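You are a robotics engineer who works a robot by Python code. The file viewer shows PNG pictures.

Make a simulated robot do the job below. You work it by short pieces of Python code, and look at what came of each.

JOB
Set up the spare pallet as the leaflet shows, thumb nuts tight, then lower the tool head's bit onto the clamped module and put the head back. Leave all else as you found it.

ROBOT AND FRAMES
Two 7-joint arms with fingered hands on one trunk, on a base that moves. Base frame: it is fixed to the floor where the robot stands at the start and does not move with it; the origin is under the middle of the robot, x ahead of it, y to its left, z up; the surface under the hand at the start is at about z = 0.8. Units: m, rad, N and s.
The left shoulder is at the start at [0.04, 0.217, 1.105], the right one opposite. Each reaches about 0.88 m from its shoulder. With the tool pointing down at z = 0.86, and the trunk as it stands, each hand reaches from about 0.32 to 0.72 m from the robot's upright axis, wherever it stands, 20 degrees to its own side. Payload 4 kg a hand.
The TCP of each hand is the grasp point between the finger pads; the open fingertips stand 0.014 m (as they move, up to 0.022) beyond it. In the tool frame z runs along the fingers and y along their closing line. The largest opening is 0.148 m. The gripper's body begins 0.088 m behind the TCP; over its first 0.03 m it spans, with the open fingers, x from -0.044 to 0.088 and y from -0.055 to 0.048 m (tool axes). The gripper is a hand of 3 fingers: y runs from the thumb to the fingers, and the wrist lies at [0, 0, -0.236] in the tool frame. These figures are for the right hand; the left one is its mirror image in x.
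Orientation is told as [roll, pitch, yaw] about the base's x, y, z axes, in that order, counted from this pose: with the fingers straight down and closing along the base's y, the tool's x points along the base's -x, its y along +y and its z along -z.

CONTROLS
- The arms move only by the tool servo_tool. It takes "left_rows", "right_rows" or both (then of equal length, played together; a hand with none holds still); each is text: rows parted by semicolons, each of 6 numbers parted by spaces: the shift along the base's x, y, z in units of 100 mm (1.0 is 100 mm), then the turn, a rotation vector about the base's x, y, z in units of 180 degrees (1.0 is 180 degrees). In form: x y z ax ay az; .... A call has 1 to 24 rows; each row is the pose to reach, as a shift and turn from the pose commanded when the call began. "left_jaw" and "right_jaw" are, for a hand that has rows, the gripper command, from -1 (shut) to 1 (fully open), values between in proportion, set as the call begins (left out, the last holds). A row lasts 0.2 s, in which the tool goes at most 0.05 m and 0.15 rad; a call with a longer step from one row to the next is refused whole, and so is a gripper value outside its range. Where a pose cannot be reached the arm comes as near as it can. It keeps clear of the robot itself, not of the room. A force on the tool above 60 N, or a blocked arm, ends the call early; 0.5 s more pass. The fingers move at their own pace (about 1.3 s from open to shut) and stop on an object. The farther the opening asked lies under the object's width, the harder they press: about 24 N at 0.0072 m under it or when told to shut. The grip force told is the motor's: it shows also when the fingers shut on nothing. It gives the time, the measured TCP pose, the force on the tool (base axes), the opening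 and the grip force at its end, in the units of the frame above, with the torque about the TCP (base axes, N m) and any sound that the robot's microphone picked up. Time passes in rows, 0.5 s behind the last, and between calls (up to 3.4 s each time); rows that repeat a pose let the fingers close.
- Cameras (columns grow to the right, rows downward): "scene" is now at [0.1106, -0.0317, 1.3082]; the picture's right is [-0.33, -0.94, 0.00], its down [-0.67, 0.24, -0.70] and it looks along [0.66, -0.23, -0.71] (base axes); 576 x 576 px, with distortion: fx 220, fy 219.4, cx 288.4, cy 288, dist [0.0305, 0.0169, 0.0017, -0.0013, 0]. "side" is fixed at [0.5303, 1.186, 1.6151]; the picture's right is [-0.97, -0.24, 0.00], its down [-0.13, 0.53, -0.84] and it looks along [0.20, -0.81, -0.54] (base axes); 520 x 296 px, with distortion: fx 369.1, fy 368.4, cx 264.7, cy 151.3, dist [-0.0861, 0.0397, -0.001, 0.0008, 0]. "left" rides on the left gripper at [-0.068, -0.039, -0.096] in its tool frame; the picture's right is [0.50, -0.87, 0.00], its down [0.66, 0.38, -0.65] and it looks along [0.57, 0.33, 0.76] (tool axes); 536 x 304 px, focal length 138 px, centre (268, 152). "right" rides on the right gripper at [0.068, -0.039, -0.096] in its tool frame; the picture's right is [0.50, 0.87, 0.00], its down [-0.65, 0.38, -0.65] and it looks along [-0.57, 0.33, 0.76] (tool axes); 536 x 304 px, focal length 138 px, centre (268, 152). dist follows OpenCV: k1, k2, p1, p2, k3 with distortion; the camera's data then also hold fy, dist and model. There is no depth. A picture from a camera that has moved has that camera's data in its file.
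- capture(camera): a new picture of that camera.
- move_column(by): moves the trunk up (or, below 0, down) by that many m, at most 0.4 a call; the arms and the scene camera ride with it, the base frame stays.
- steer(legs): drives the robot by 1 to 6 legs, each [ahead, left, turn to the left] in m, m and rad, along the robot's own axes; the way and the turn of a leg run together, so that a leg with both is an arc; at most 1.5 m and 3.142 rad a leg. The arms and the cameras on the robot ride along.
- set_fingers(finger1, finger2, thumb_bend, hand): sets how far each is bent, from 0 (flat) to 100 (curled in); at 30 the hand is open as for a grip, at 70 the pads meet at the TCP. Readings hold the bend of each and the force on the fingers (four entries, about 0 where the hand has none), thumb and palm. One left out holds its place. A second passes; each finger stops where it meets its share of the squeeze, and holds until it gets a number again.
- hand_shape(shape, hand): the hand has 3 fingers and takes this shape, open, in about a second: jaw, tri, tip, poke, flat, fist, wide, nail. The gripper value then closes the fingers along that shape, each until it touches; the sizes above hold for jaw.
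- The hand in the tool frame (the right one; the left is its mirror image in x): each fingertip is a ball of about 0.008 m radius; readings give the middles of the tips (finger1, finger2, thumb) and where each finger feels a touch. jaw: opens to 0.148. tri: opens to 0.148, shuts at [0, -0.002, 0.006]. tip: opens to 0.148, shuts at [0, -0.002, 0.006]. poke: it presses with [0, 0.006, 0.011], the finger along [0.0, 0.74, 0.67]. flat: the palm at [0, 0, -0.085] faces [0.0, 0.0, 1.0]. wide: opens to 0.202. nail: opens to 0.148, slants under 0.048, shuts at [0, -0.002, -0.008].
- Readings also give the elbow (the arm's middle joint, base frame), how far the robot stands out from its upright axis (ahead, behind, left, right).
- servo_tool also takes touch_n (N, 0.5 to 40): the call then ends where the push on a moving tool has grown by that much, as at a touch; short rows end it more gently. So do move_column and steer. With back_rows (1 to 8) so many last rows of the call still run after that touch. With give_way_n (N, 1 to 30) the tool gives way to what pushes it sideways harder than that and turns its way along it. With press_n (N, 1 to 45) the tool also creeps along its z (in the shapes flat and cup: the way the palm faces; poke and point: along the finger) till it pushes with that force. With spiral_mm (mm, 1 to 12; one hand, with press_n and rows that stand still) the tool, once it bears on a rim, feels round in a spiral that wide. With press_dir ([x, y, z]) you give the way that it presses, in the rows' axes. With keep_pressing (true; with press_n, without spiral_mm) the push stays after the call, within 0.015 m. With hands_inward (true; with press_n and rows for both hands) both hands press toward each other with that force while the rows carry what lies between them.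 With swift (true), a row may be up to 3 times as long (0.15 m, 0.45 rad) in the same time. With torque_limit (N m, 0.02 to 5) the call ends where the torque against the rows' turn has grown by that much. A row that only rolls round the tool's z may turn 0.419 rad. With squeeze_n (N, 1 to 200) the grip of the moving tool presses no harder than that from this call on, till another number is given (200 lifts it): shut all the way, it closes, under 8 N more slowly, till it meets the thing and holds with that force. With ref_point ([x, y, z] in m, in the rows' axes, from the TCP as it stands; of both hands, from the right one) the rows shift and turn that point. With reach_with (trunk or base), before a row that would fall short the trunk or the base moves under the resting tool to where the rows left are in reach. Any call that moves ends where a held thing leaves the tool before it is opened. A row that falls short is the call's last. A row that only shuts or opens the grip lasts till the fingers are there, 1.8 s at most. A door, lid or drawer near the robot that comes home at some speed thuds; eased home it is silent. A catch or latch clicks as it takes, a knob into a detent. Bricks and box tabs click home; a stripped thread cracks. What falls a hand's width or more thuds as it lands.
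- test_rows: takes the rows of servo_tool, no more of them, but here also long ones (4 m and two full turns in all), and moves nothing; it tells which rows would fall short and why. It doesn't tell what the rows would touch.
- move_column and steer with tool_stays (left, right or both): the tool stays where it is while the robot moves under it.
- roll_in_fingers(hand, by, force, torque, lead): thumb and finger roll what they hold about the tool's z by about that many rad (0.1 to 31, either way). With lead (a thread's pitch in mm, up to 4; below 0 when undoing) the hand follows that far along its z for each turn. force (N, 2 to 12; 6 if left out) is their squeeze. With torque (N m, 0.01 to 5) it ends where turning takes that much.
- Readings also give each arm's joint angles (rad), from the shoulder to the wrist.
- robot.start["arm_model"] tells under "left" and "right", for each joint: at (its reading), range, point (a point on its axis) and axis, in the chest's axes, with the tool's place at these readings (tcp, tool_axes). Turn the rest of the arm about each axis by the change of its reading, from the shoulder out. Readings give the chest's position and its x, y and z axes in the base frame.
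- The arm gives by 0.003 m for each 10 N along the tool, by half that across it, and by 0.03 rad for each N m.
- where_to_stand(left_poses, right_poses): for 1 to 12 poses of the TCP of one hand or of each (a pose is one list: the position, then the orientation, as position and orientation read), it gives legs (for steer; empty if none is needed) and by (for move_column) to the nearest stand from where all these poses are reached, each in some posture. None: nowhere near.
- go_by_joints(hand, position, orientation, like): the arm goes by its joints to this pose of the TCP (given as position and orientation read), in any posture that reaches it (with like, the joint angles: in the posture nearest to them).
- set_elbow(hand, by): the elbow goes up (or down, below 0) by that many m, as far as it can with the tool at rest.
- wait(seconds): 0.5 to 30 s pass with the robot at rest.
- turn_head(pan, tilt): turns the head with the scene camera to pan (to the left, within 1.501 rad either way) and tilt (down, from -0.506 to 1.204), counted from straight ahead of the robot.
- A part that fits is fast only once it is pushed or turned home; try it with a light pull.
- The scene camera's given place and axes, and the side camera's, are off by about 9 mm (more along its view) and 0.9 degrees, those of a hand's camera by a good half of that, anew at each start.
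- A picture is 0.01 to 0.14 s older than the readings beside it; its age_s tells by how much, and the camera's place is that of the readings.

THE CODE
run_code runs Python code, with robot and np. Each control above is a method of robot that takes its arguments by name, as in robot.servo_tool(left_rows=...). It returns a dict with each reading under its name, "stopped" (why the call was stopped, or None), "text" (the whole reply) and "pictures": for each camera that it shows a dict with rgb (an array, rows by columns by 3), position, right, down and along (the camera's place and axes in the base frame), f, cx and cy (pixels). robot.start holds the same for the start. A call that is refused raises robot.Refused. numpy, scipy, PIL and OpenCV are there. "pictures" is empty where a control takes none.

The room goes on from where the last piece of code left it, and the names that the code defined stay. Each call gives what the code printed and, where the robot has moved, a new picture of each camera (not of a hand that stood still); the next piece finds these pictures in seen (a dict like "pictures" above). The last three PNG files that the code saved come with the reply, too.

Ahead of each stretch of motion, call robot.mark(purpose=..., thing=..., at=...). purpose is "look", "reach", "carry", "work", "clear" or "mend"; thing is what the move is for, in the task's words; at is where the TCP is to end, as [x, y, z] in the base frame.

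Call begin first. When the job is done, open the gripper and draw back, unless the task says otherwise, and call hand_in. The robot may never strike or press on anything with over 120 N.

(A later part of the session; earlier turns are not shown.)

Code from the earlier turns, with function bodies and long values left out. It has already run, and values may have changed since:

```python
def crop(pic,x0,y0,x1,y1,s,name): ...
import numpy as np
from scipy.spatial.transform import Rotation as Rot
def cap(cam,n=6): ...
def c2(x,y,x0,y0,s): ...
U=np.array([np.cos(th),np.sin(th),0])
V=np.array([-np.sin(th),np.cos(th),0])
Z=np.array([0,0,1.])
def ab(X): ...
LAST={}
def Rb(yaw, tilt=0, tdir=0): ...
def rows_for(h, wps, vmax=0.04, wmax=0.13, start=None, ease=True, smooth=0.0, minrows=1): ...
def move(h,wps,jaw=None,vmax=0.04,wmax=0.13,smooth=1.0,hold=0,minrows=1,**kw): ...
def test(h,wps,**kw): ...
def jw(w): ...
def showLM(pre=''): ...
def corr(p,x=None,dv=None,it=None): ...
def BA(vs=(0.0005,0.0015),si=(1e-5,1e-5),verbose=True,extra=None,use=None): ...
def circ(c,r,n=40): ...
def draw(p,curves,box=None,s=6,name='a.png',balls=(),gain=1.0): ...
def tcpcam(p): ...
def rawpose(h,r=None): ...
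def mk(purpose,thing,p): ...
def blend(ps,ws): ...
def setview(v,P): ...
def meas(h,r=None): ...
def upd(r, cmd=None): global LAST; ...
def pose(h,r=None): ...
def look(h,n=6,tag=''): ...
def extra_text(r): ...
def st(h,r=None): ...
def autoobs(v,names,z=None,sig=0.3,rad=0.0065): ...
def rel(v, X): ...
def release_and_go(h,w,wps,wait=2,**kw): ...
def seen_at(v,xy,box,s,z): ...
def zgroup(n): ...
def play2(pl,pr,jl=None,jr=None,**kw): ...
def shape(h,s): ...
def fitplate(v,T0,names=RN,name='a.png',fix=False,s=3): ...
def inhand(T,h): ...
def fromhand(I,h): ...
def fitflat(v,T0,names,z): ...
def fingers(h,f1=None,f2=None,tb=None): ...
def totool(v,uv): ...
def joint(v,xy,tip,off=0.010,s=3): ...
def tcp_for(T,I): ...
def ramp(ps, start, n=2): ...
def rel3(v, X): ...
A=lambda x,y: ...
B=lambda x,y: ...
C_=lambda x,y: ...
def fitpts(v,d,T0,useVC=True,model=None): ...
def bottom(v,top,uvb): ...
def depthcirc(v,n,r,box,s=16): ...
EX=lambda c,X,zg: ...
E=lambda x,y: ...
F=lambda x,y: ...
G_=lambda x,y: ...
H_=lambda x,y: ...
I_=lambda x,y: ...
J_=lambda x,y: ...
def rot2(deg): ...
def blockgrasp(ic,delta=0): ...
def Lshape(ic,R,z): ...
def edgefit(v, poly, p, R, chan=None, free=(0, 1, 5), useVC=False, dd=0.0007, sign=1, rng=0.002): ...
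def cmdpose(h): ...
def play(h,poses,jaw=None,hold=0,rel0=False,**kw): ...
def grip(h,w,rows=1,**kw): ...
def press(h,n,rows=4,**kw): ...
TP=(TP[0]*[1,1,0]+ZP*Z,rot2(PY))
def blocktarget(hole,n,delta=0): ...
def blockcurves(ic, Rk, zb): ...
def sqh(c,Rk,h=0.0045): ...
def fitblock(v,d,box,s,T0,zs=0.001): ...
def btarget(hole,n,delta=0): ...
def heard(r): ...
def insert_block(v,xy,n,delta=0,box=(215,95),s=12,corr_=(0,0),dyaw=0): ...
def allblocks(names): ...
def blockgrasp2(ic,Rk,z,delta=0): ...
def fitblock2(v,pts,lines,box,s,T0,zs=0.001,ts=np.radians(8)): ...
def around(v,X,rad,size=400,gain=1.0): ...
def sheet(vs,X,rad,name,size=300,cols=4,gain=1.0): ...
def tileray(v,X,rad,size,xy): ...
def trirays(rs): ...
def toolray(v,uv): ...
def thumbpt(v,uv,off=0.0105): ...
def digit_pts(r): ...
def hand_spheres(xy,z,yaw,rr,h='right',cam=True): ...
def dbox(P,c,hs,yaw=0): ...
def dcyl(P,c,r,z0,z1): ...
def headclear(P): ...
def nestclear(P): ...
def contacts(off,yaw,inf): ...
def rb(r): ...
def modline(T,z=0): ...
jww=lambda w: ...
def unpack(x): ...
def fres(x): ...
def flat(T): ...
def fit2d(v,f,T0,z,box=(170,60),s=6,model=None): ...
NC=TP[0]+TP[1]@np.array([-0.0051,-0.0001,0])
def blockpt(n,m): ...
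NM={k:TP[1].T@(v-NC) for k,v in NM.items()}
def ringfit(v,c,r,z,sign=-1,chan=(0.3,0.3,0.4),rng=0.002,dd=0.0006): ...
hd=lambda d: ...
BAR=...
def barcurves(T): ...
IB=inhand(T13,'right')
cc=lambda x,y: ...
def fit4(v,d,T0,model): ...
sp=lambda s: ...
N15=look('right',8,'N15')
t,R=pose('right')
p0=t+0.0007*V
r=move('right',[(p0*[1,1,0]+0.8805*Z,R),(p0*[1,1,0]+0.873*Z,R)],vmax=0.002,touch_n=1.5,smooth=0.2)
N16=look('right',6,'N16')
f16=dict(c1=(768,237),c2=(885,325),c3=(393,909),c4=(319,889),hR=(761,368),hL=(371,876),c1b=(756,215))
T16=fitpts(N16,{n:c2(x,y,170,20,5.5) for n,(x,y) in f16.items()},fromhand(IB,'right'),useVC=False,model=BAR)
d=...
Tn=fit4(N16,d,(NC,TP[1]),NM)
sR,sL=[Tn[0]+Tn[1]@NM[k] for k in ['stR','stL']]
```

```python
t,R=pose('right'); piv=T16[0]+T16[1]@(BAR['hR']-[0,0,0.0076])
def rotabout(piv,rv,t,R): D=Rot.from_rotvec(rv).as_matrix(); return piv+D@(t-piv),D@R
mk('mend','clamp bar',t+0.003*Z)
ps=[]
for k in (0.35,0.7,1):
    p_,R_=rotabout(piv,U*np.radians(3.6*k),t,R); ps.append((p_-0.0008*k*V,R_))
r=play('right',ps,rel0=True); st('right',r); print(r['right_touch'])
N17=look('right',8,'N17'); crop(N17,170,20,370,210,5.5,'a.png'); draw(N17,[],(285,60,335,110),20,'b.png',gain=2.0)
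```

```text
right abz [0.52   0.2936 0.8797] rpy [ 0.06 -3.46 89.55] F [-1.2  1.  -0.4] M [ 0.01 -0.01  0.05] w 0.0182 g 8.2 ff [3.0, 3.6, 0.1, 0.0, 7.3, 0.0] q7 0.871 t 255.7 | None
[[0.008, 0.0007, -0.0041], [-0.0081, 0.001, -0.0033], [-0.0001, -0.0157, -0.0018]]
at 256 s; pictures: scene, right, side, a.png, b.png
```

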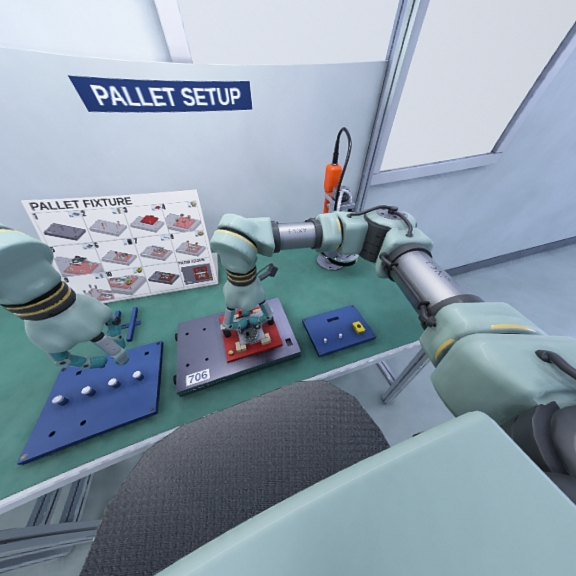

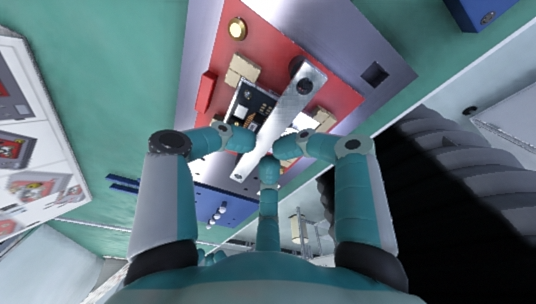

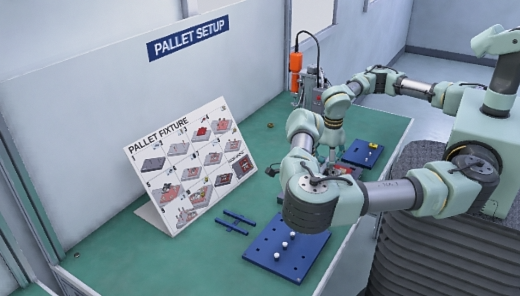

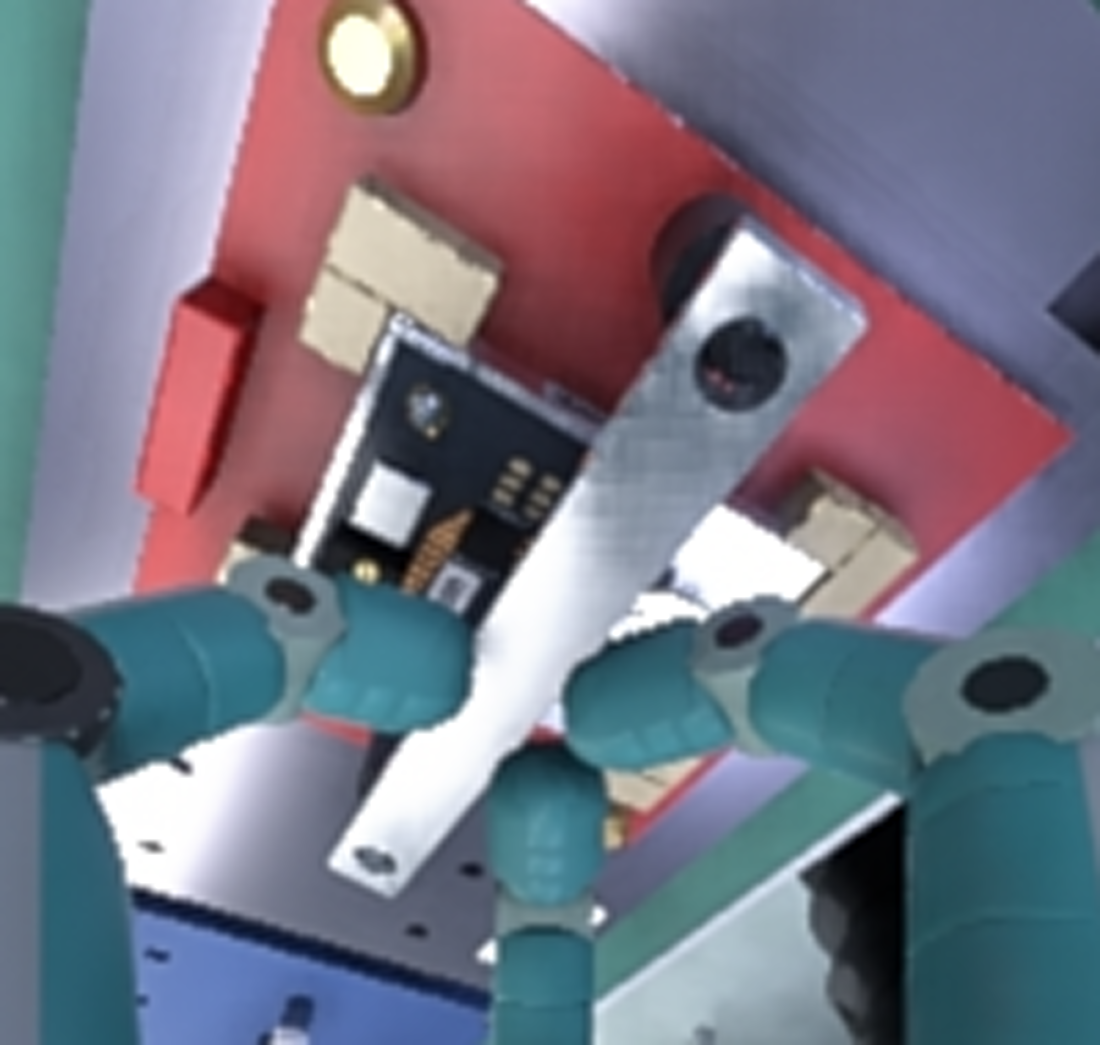

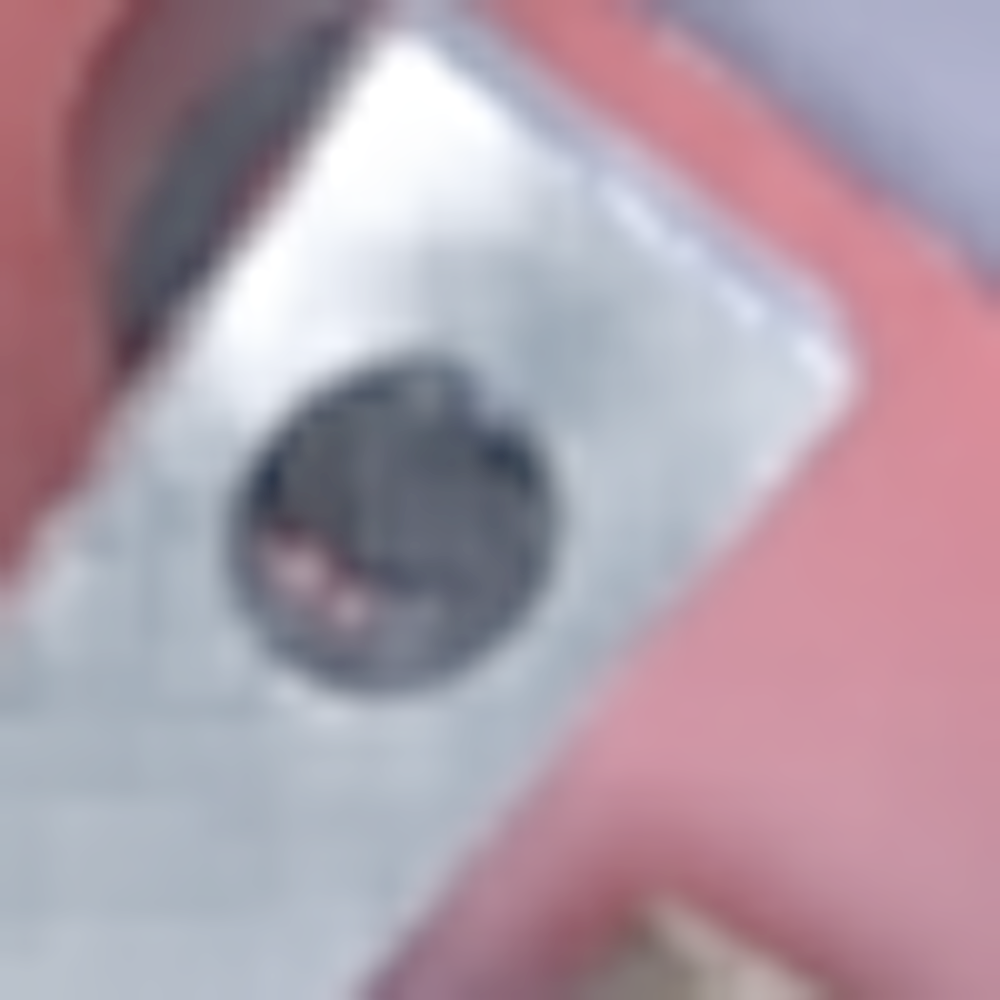

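```python
BAR['c2b']=np.array([-0.0078,-0.0677,-0.0076])
f17=dict(c1=(741,227),c2=(869,324),c3=(393,897),c4=(329,866),hR=(741,363),hL=(374,860),c2b=(858,300))
T17=fitpts(N17,{n:c2(x,y,170,20,5.5) for n,(x,y) in f17.items()},T16,useVC=False,model=BAR)
d={'Rc3':cc(1075,434),'BRo':cc(360,185),'BRe2':cc(504,280),'BRe1':cc(300,334),'FRo':cc(918,553),'HFR':cc(472,869),'HFL':cc(416,931),'HBR':cc(182,767),'HBL':cc(150,846)}
Tn=fit4(N17,d,(NC,TP[1]),NM); sR,sL=[Tn[0]+Tn[1]@NM[k] for k in ['stR','stL']]
for n,s in [('hR',sR),('hL',sL)]: print(n,'stud - hole bottom',(ab(s-(T17[0]+T17[1]@(BAR[n]-[0,0,0.0076])))*1000).round(1),'top',(ab(s-(T17[0]+T17[1]@(BAR[n])))*1000).round(1))
t,R=pose('right')
for nm,L_ in [('tips',LAST['right_fingertips']),('touch',LAST['right_touch'])]: print(nm,[(T17[1].T@(t+R@np.array(x)-T17[0])*1000).round(1) for x in L_])
draw(N17,barcurves(T17)+[circ(sR,0.004)],(280,50,340,110),16,'a.png',gain=1.8); draw(N17,[circ(sL,0.004)],(215,150,260,195),22,'b.png',gain=0.7)
L5=look('left',8,'L5'); S6=cap('scene',8); S6['hand']='scene'; SD2=cap('side',8); SD2['hand']='side'; sheet([('L5',L5),('S6',S6),('SD',SD2)],T17[0],0.085,'c.png',size=500,cols=3,gain=1.2)
```

```text
fit [0.5273 0.2934 0.8846] rpy [-4.63  7.73  0.44] res 0.31
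fit4 [ 1.  -0.8  0.7] [0.1  0.09 0.12] [ 0.3 -0.3 -0.5 -0.1  0.1  0.2  0.8  1.1  0.1 -0.6 -0.3 -0.1 -0.2 -0.2 -0.6 -0.6 -0.1 -0.2]
hR stud - hole bottom [-1.9  0.2 -1.9] top [-2.9 -0.5 -9.4]
hL stud - hole bottom [0.8 0.5 7.5] top [-0.2 -0.1 -0. ]
tips [array([-15.7, -10. ,   2.7]), array([-16.2,   9.9,   6.2]), array([11.2, -0.2,  4.6])]
touch [array([-7.9, -7.7, -3.1]), array([-8. ,  8.3, -1.6]), array([ 8.7,  0.2, -2. ])]
at 256 s; pictures: a.png, b.png, c.png
```

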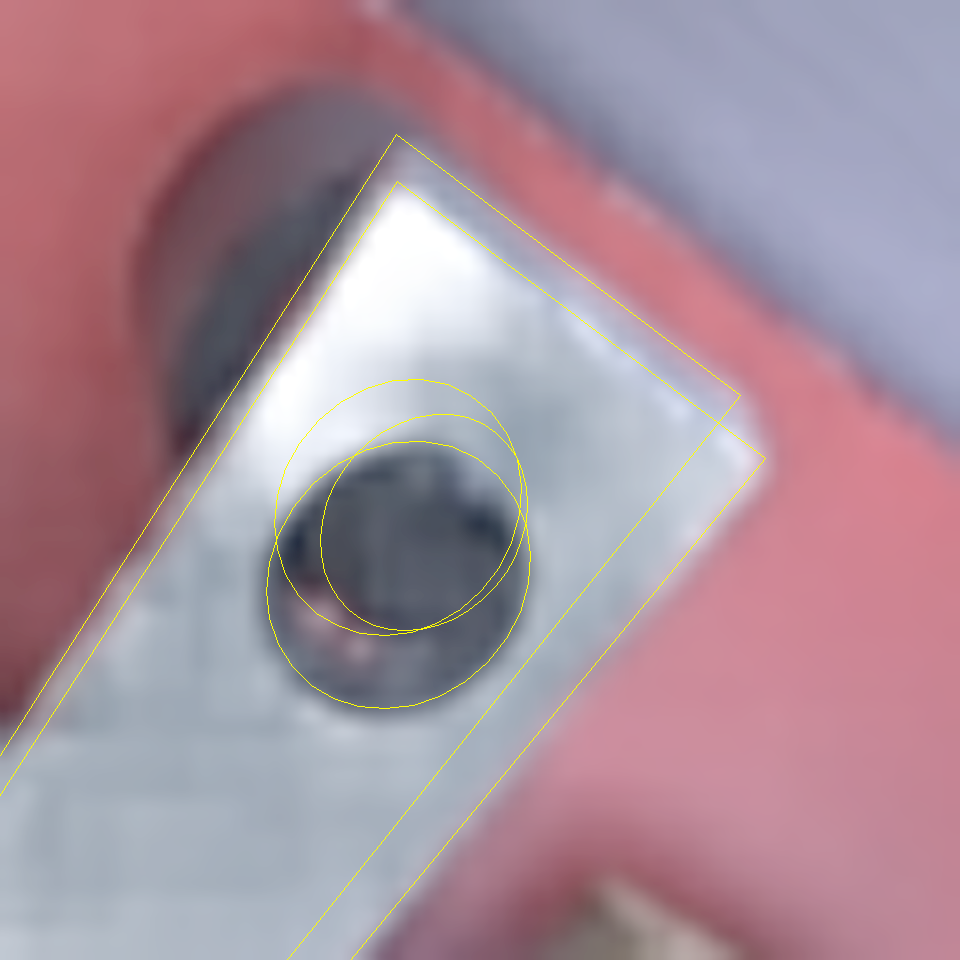

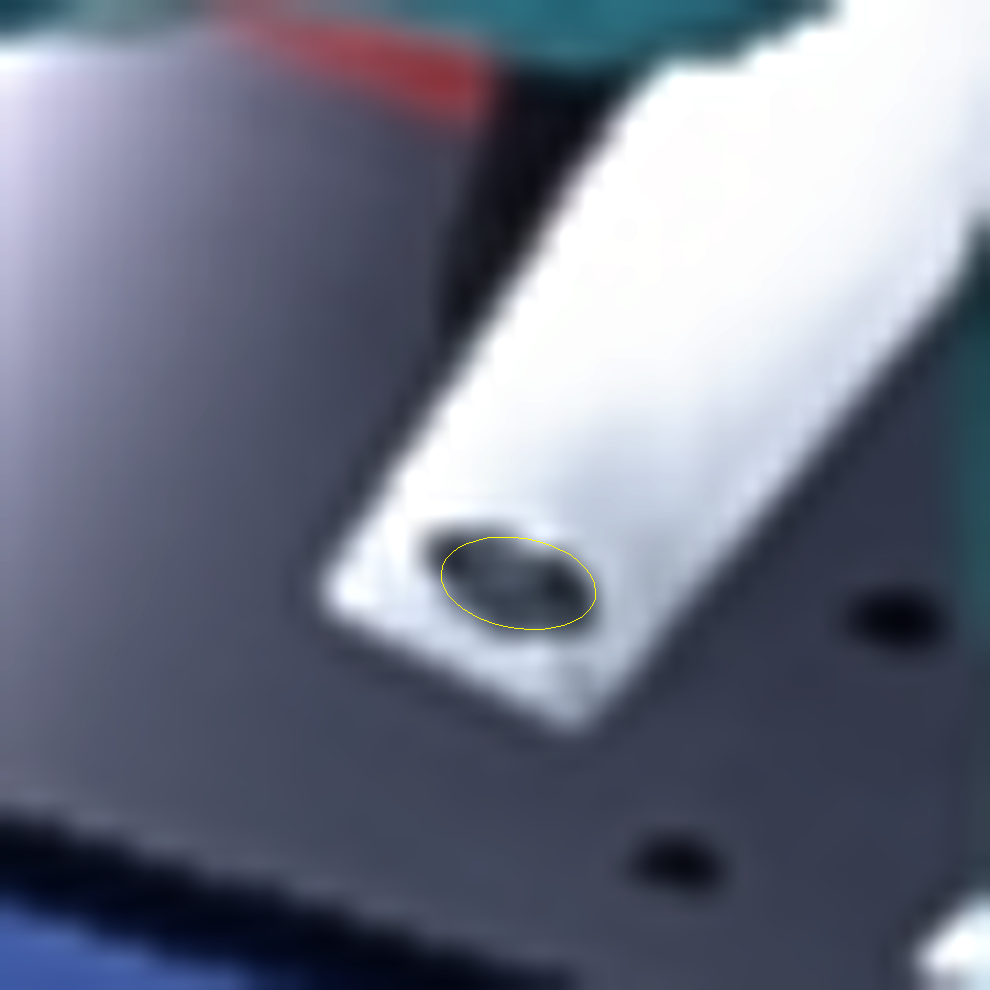

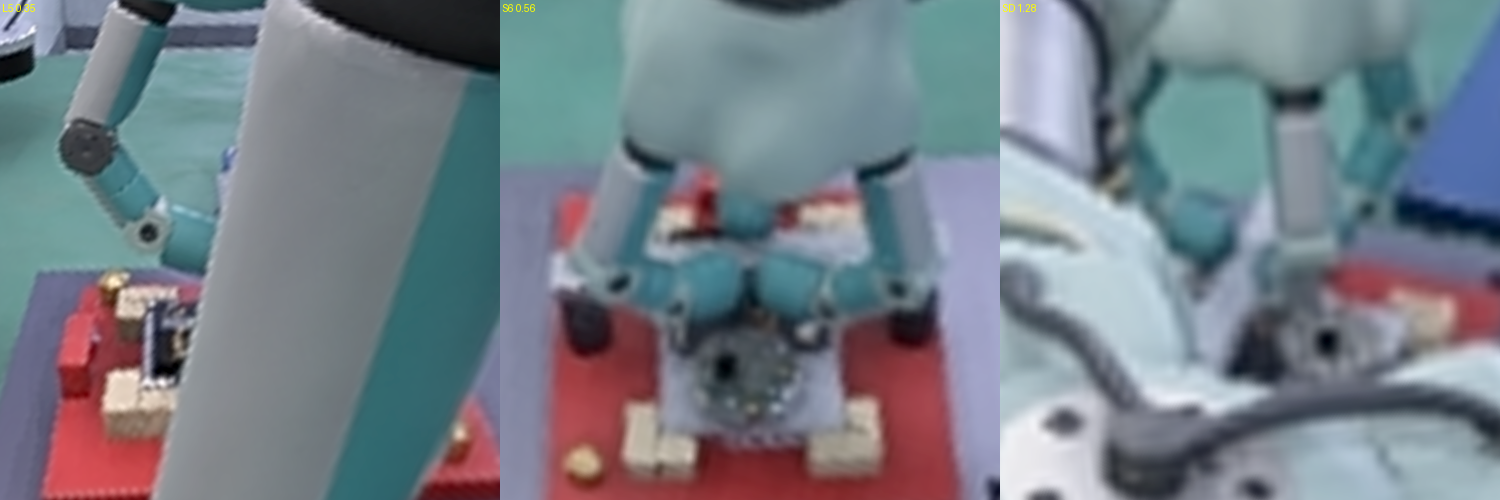

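```python
t,R=pose('right'); cen=T17[0]+T17[1]@np.array([0,0,-0.0038]); axl=T17[1][:,1]; pL=T17[0]+T17[1]@(BAR['hL']-[0,0,0.0038])
ps=[]
for k in (0.25,0.5,0.75,1):
    p_,R_=rotabout(cen,-axl*np.radians(8.5*k),t,R); p_,R_=rotabout(pL,Z*np.radians(-0.9*k),p_,R_); ps.append((p_,R_))
r=play('right',ps,rel0=True); st('right',r); print(r['right_touch'])
N18=look('right',8,'N18'); crop(N18,170,20,370,210,5.5,'a.png'); draw(N18,[],(285,60,335,110),20,'b.png',gain=2.0)
```

```text
right abz [0.5194 0.2936 0.8786] rpy [-8.31 -3.59 89.85] F [-0.3 -0.4 -0.1] M [ 0.05 -0.   -0.01] w 0.0156 g 8.1 ff [4.0, 3.5, 0.0, 0.0, 7.5, 0.0] q7 0.99 t 257.2 | None
[[0.0062, 0.001, -0.0032], [-0.0058, 0.0009, -0.004], [-0.0014, -0.0147, 0.0]]
at 257 s; pictures: scene, right, side, a.png, b.png
```

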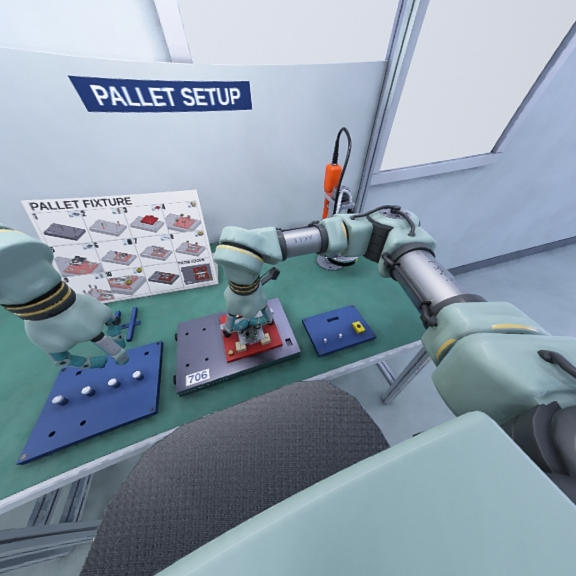

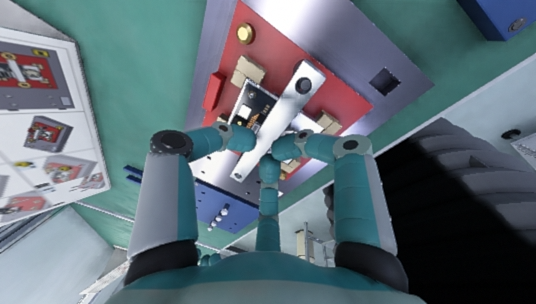

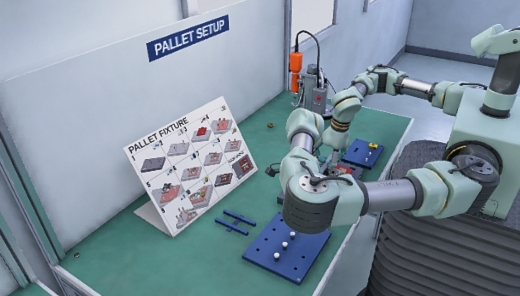

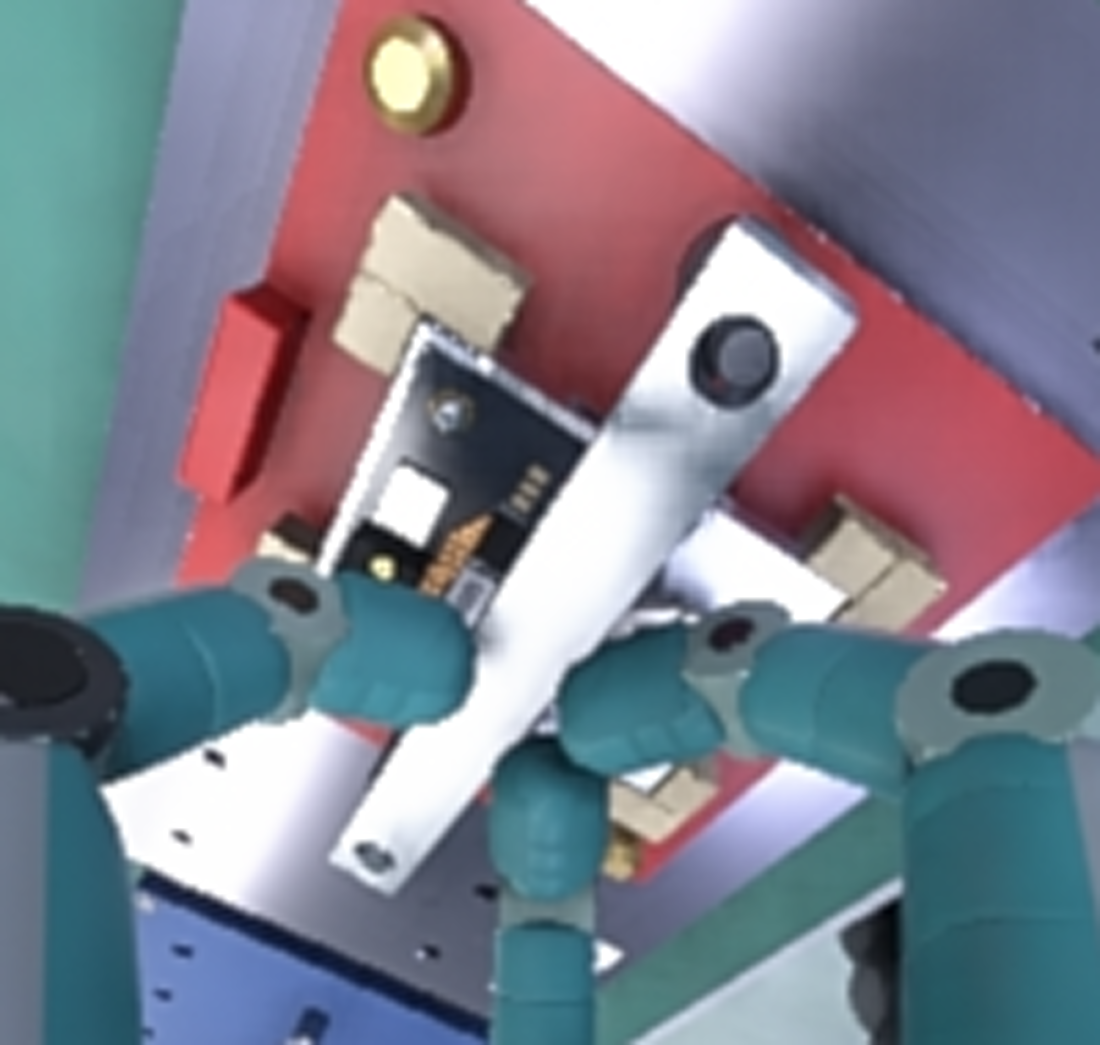

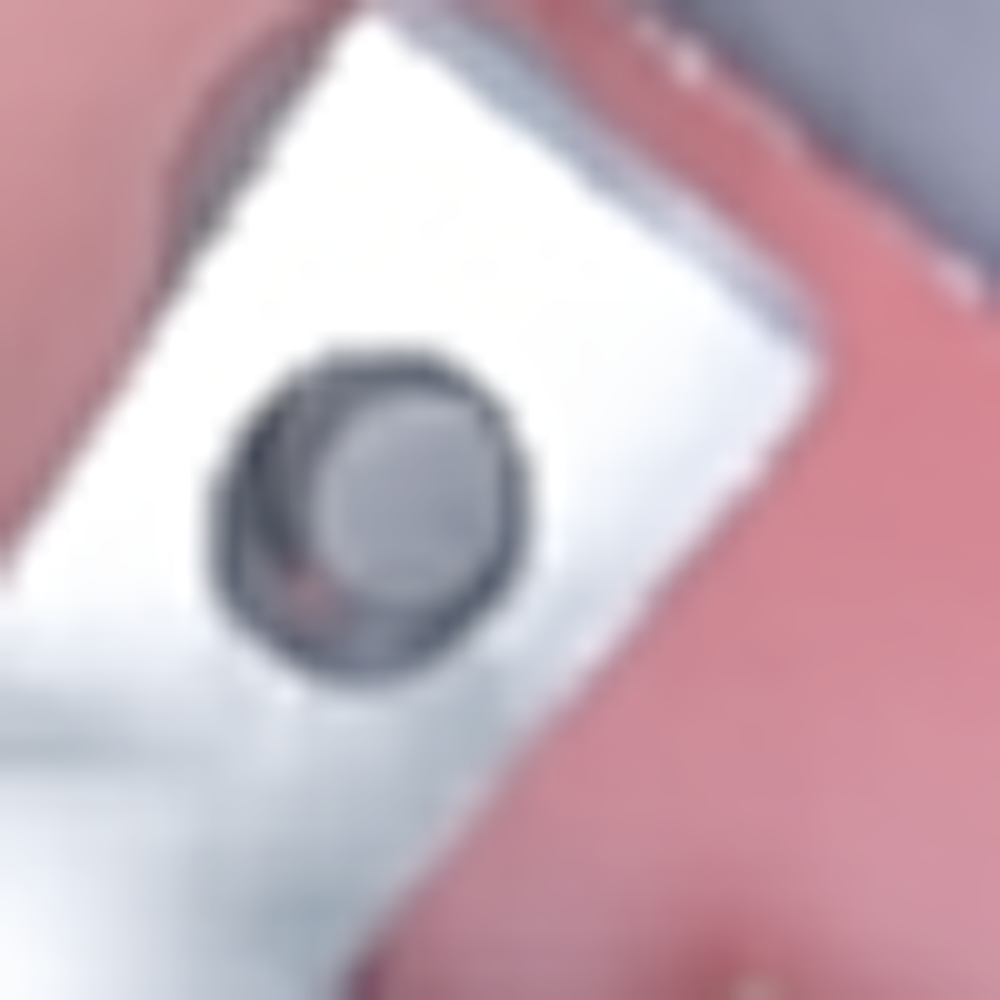

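```python
f18=dict(c1=(733,222),c2=(858,322),c3=(392,896),c4=(331,861),hR=(734,362),hL=(375,856),c2b=(852,297))
T18=fitpts(N18,{n:c2(x,y,170,20,5.5) for n,(x,y) in f18.items()},T17,useVC=False,model=BAR)
d={'BRo':cc(393,196),'BRe2':cc(527,292),'BRe1':cc(332,340),'FRo':cc(947,586),'HFR':cc(488,891),'HFL':cc(428,952),'HBR':cc(215,757),'HBL':cc(180,835),'stR':c2(405,500,285,60,20)}
Tn=fit4(N18,d,(NC,TP[1]),NM); sR,sL=[Tn[0]+Tn[1]@NM[k] for k in ['stR','stL']]
sR2=seen_at(N18,(405,500),(285,60),20,sR[2])
for n,s in [('hR',sR2),('hL',sL)]: print(n,'stud - hole bottom',(ab(s-(T18[0]+T18[1]@(BAR[n]-[0,0,0.0076])))*1000).round(1),'top',(ab(s-(T18[0]+T18[1]@(BAR[n])))*1000).round(1))
t,R=pose('right')
for nm,L_ in [('tips',LAST['right_fingertips']),('touch',LAST['right_touch'])]: print(nm,[(T18[1].T@(t+R@np.array(x)-T18[0])*1000).round(1) for x in L_])
draw(N18,barcurves(T18)+[circ(sR2,0.004)],(280,50,340,110),16,'a.png',gain=1.2); draw(N18,[circ(sL,0.004)],(215,150,260,195),22,'b.png',gain=0.7)
```

```text
fit [0.5264 0.2936 0.8838] rpy [-4.77  1.69  0.33] res 0.47
fit4 [ 1.1 -0.4  0.9] [-0.19 -0.07 -0.11] [-0.3  0.4  0.1  0.3  1.   0.7 -0.1  0.4 -0.5  0.1  0.  -0.2 -0.5 -0.1  0.1  0.1 -0.1 -1.3]
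hR stud - hole bottom [-2.   1.1 -0.6] top [-2.3  0.5 -8.2]
hL stud - hole bottom [0.5 0.9 8.6] top [0.3 0.3 1. ]
tips [array([-17.1,  -9.5,   2.5]), array([-16.6,   8. ,   5.3]), array([10.5, -1. ,  5.1])]
touch [array([-8.4, -6.1, -3.3]), array([-8.4,  5.7, -0.7]), array([ 7.6,  1.4, -2.6])]
at 257 s; pictures: a.png, b.png
```

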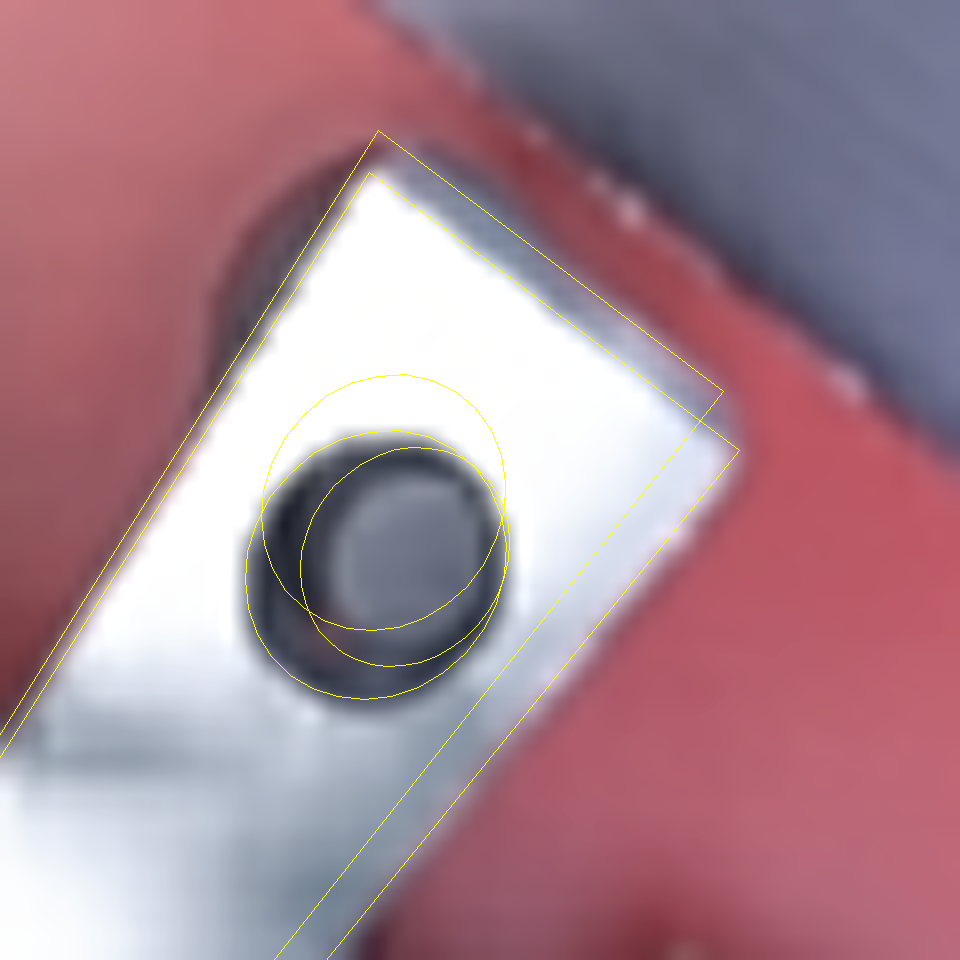

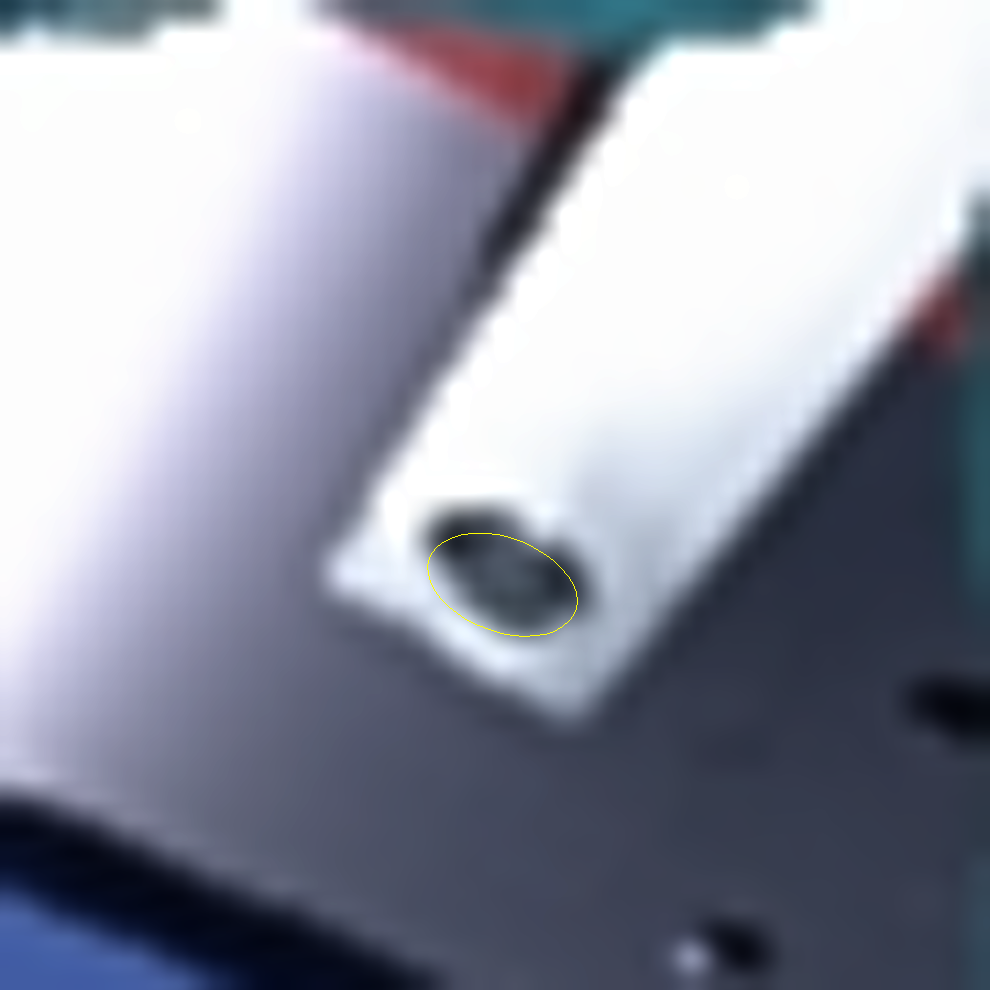

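```python
t,R=pose('right'); pL=T18[0]+T18[1]@(BAR['hL']-[0,0,0.0038])
p1_,R1_=rotabout(pL,Z*np.radians(-1.1),t,R)
ps=[((t+p1_)/2,R1_),(p1_,R1_)]
for k in (0.33,0.66,1): ps.append(rotabout(pL,U*np.radians(2.4*k),p1_,R1_))
r=play('right',ps,rel0=True); st('right',r); print(r['right_touch'])
N19=look('right',8,'N19'); crop(N19,170,20,370,210,5.5,'a.png'); draw(N19,[],(285,60,335,110),20,'b.png',gain=2.0)
```

```text
right abz [0.5182 0.2936 0.8764] rpy [-8.22 -5.93 88.73] F [-0.3  0.5 -0.9] M [-0.03  0.    0.01] w 0.0147 g 7.9 ff [3.7, 3.3, 0.0, 0.1, 7.4, 0.0] q7 1.018 t 258.5 | None
[[0.005, 0.0011, -0.0034], [-0.0052, 0.0008, -0.0037], [0.0001, -0.0154, 0.0]]
at 258 s; pictures: scene, side, a.png, b.png
```

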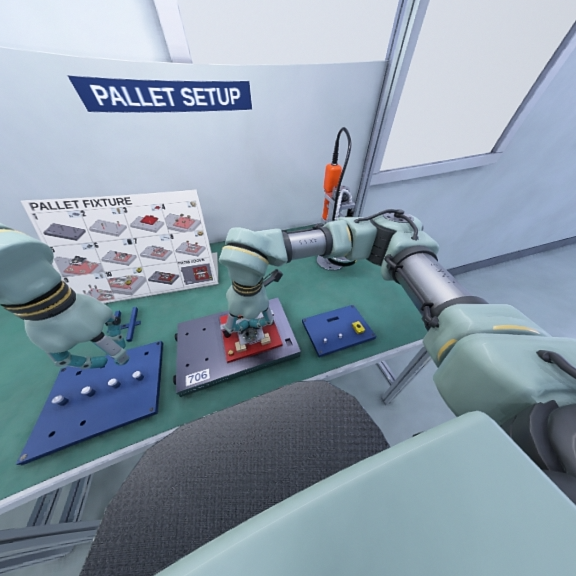

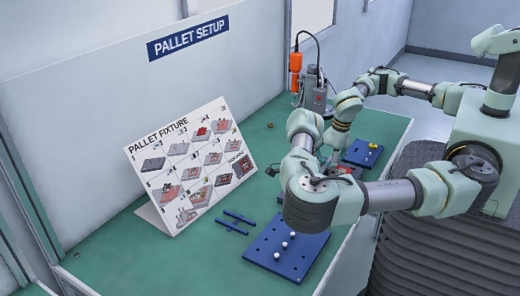

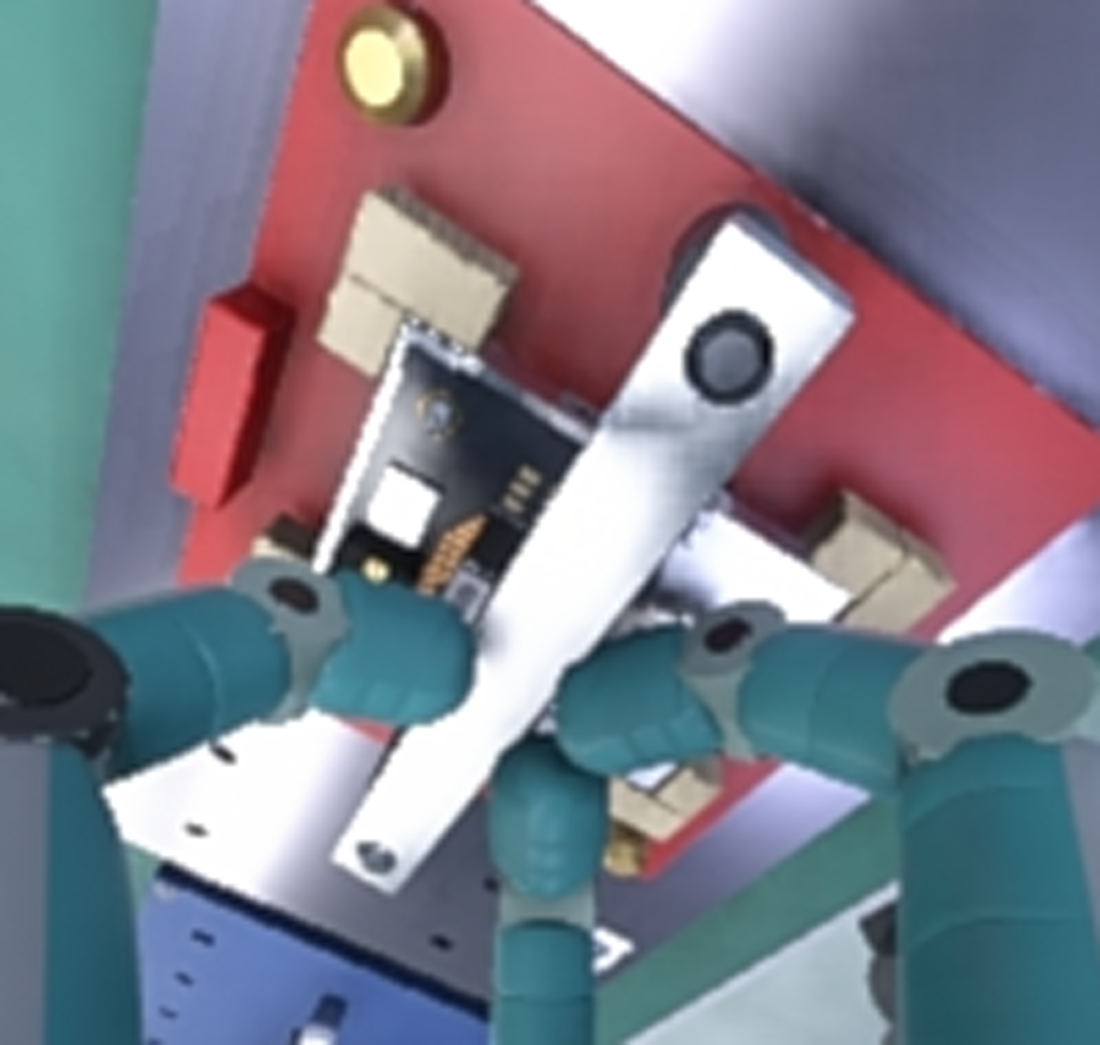

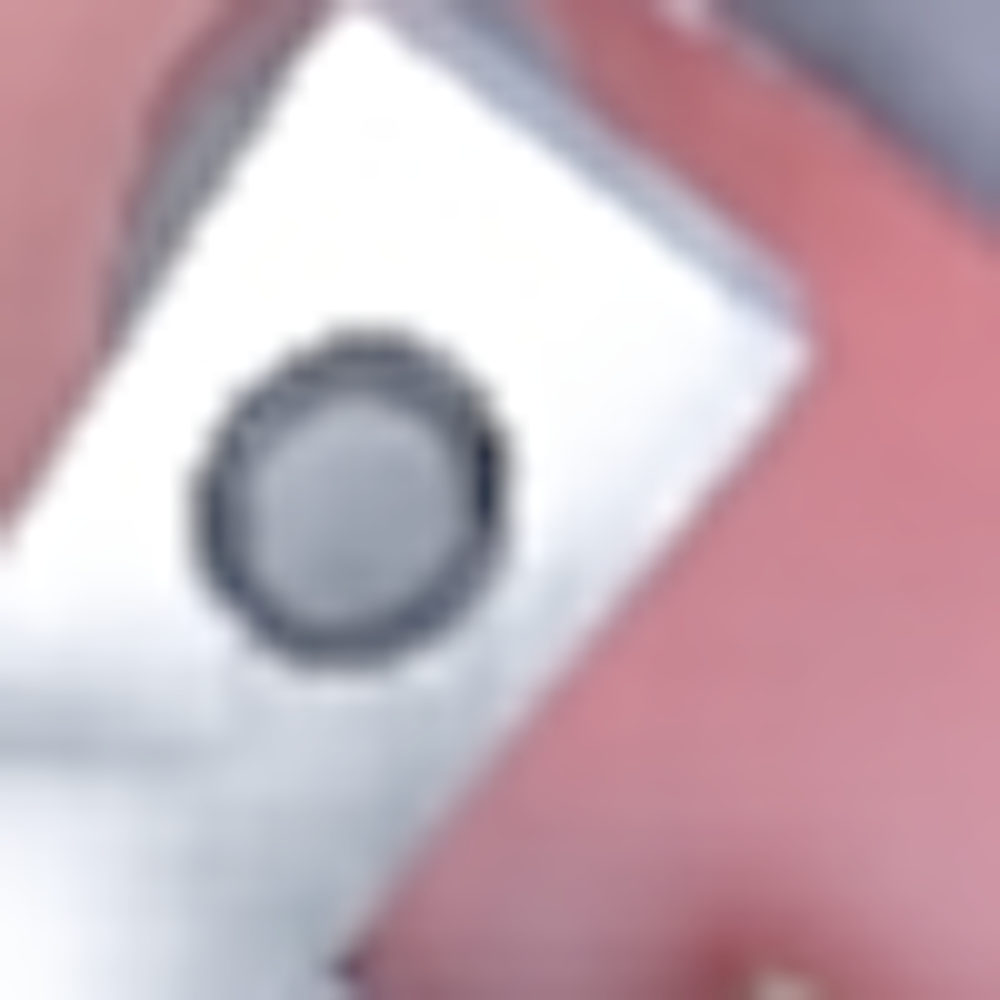

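```python
t,R=pose('right'); 
mk('carry','clamp bar',t*[1,1,0]+0.859*Z)
p1_,R1_=rotabout(t+0.007*U+0.003*Z,U*np.radians(1.0),t,R)
r=move('right',[(p1_*[1,1,0]+0.857*Z,R1_)],vmax=0.004,touch_n=3); st('right',r); print(r['right_touch'],heard(r))
N20=look('right',8,'N20'); crop(N20,170,20,370,210,5.5,'a.png')
```

```text
right abz [0.5183 0.2935 0.8645] rpy [-8.43 -6.74 88.83] F [-0.1 -0.2 -0.7] M [-0.02  0.   -0.01] w 0.015 g 7.9 ff [3.3, 3.5, 0.0, 0.1, 7.6, 0.1] q7 1.028 t 260.1 | stopped in row 6 (right hand): the force on the tool changed by as much as was asked; the commanded pose now lies on the row's line, as far along as the tool got
  >> stopped in row 6 (right hand): the force on the tool changed by as much as was asked; the commanded pose now lies on the row's line, as far along as the tool got
[[0.0054, 0.0011, -0.0028], [-0.0049, 0.0018, -0.0044], [0.0017, -0.0148, -0.0003]] []
at 260 s; pictures: scene, right, side, a.png
```

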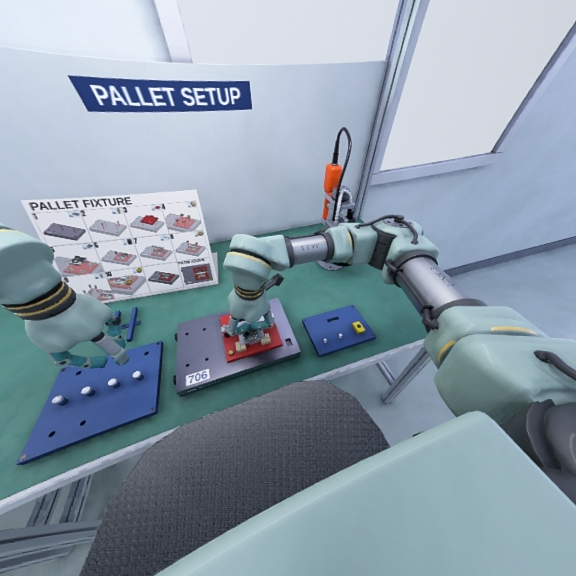

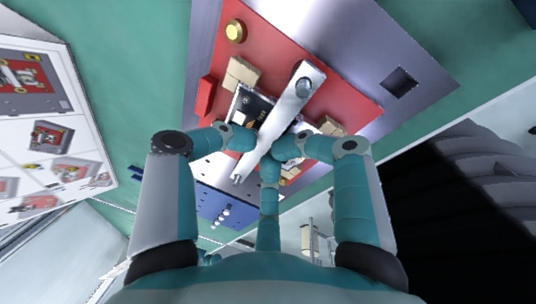

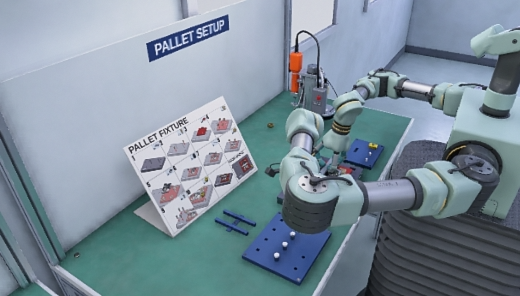

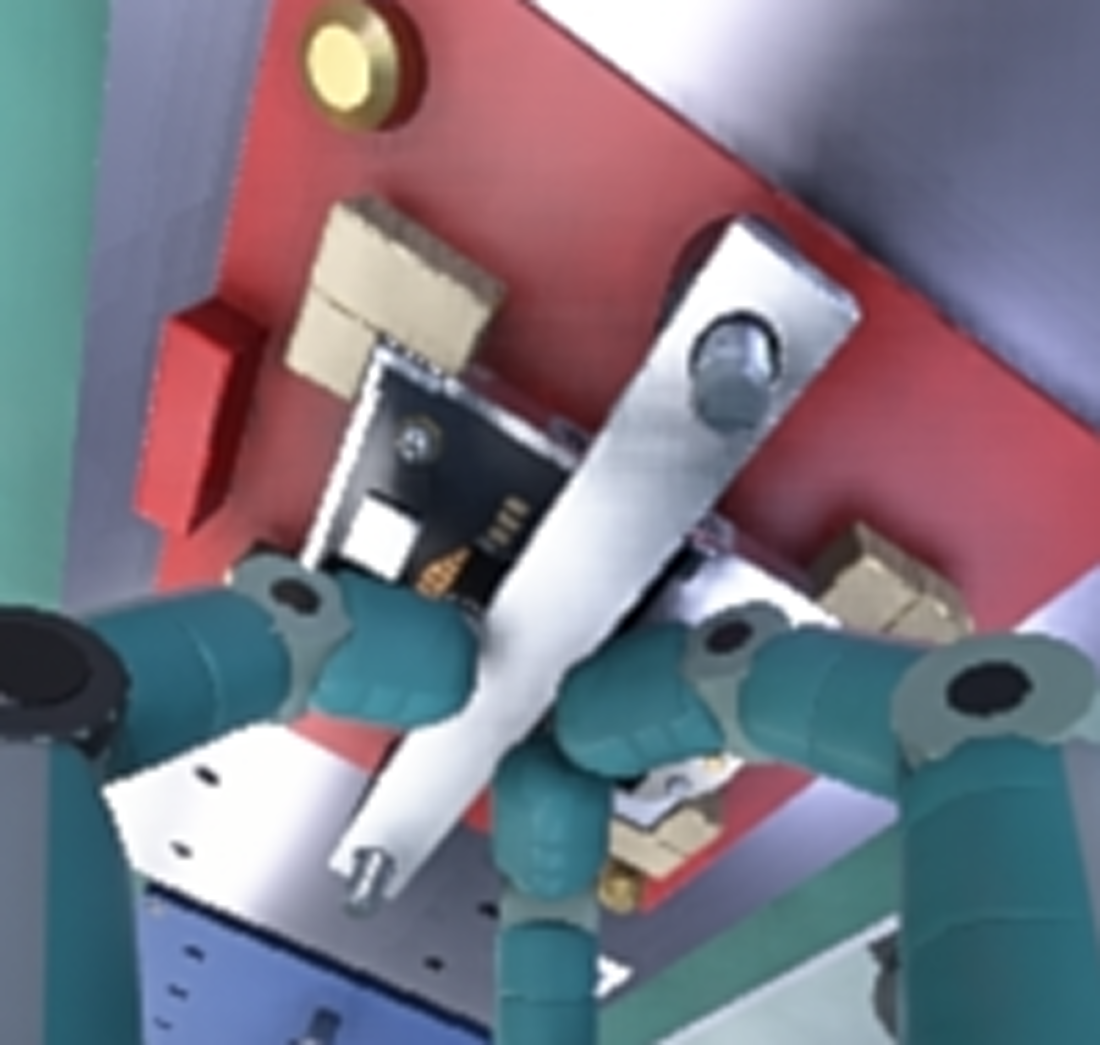

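```python
t,R=pose('right')
mk('clear','clamp bar',t*[1,1,0]+0.905*Z)
ps=[(t+0.0005*Z,R),(t+0.001*Z,R)]
ps+=rows_for('right',[(t+0.012*Z,R),(t*[1,1,0]+0.902*Z,Rb(90))],0.012,0.08,start=ps[-1],smooth=0.5)
r=play('right',ps,jaw=jw(0.04)); st('right',r); print(heard(r))
N21=look('right',8,'N21'); crop(N21,170,20,370,210,5.5,'a.png')
L6=look('left',8,'L6'); S7=cap('scene',8); S7['hand']='scene'; sheet([('L6',L6),('S7',S7)],NC+0.02*Z,0.085,'c.png',size=600,cols=2,gain=1.2)
```

```text
right abz [0.5181 0.2935 0.9023] rpy [-0.03 -0.15 89.98] F [-1.1 -0.3 -0.2] M [-0.02 -0.01 -0.01] w 0.0394 g 0.0 ff [0.0, 0.0, 0.0, 0.1, 0.0, 0.0] q7 0.853 t 262.8 | None
[]
at 263 s; pictures: scene, right, side, a.png, c.png
```

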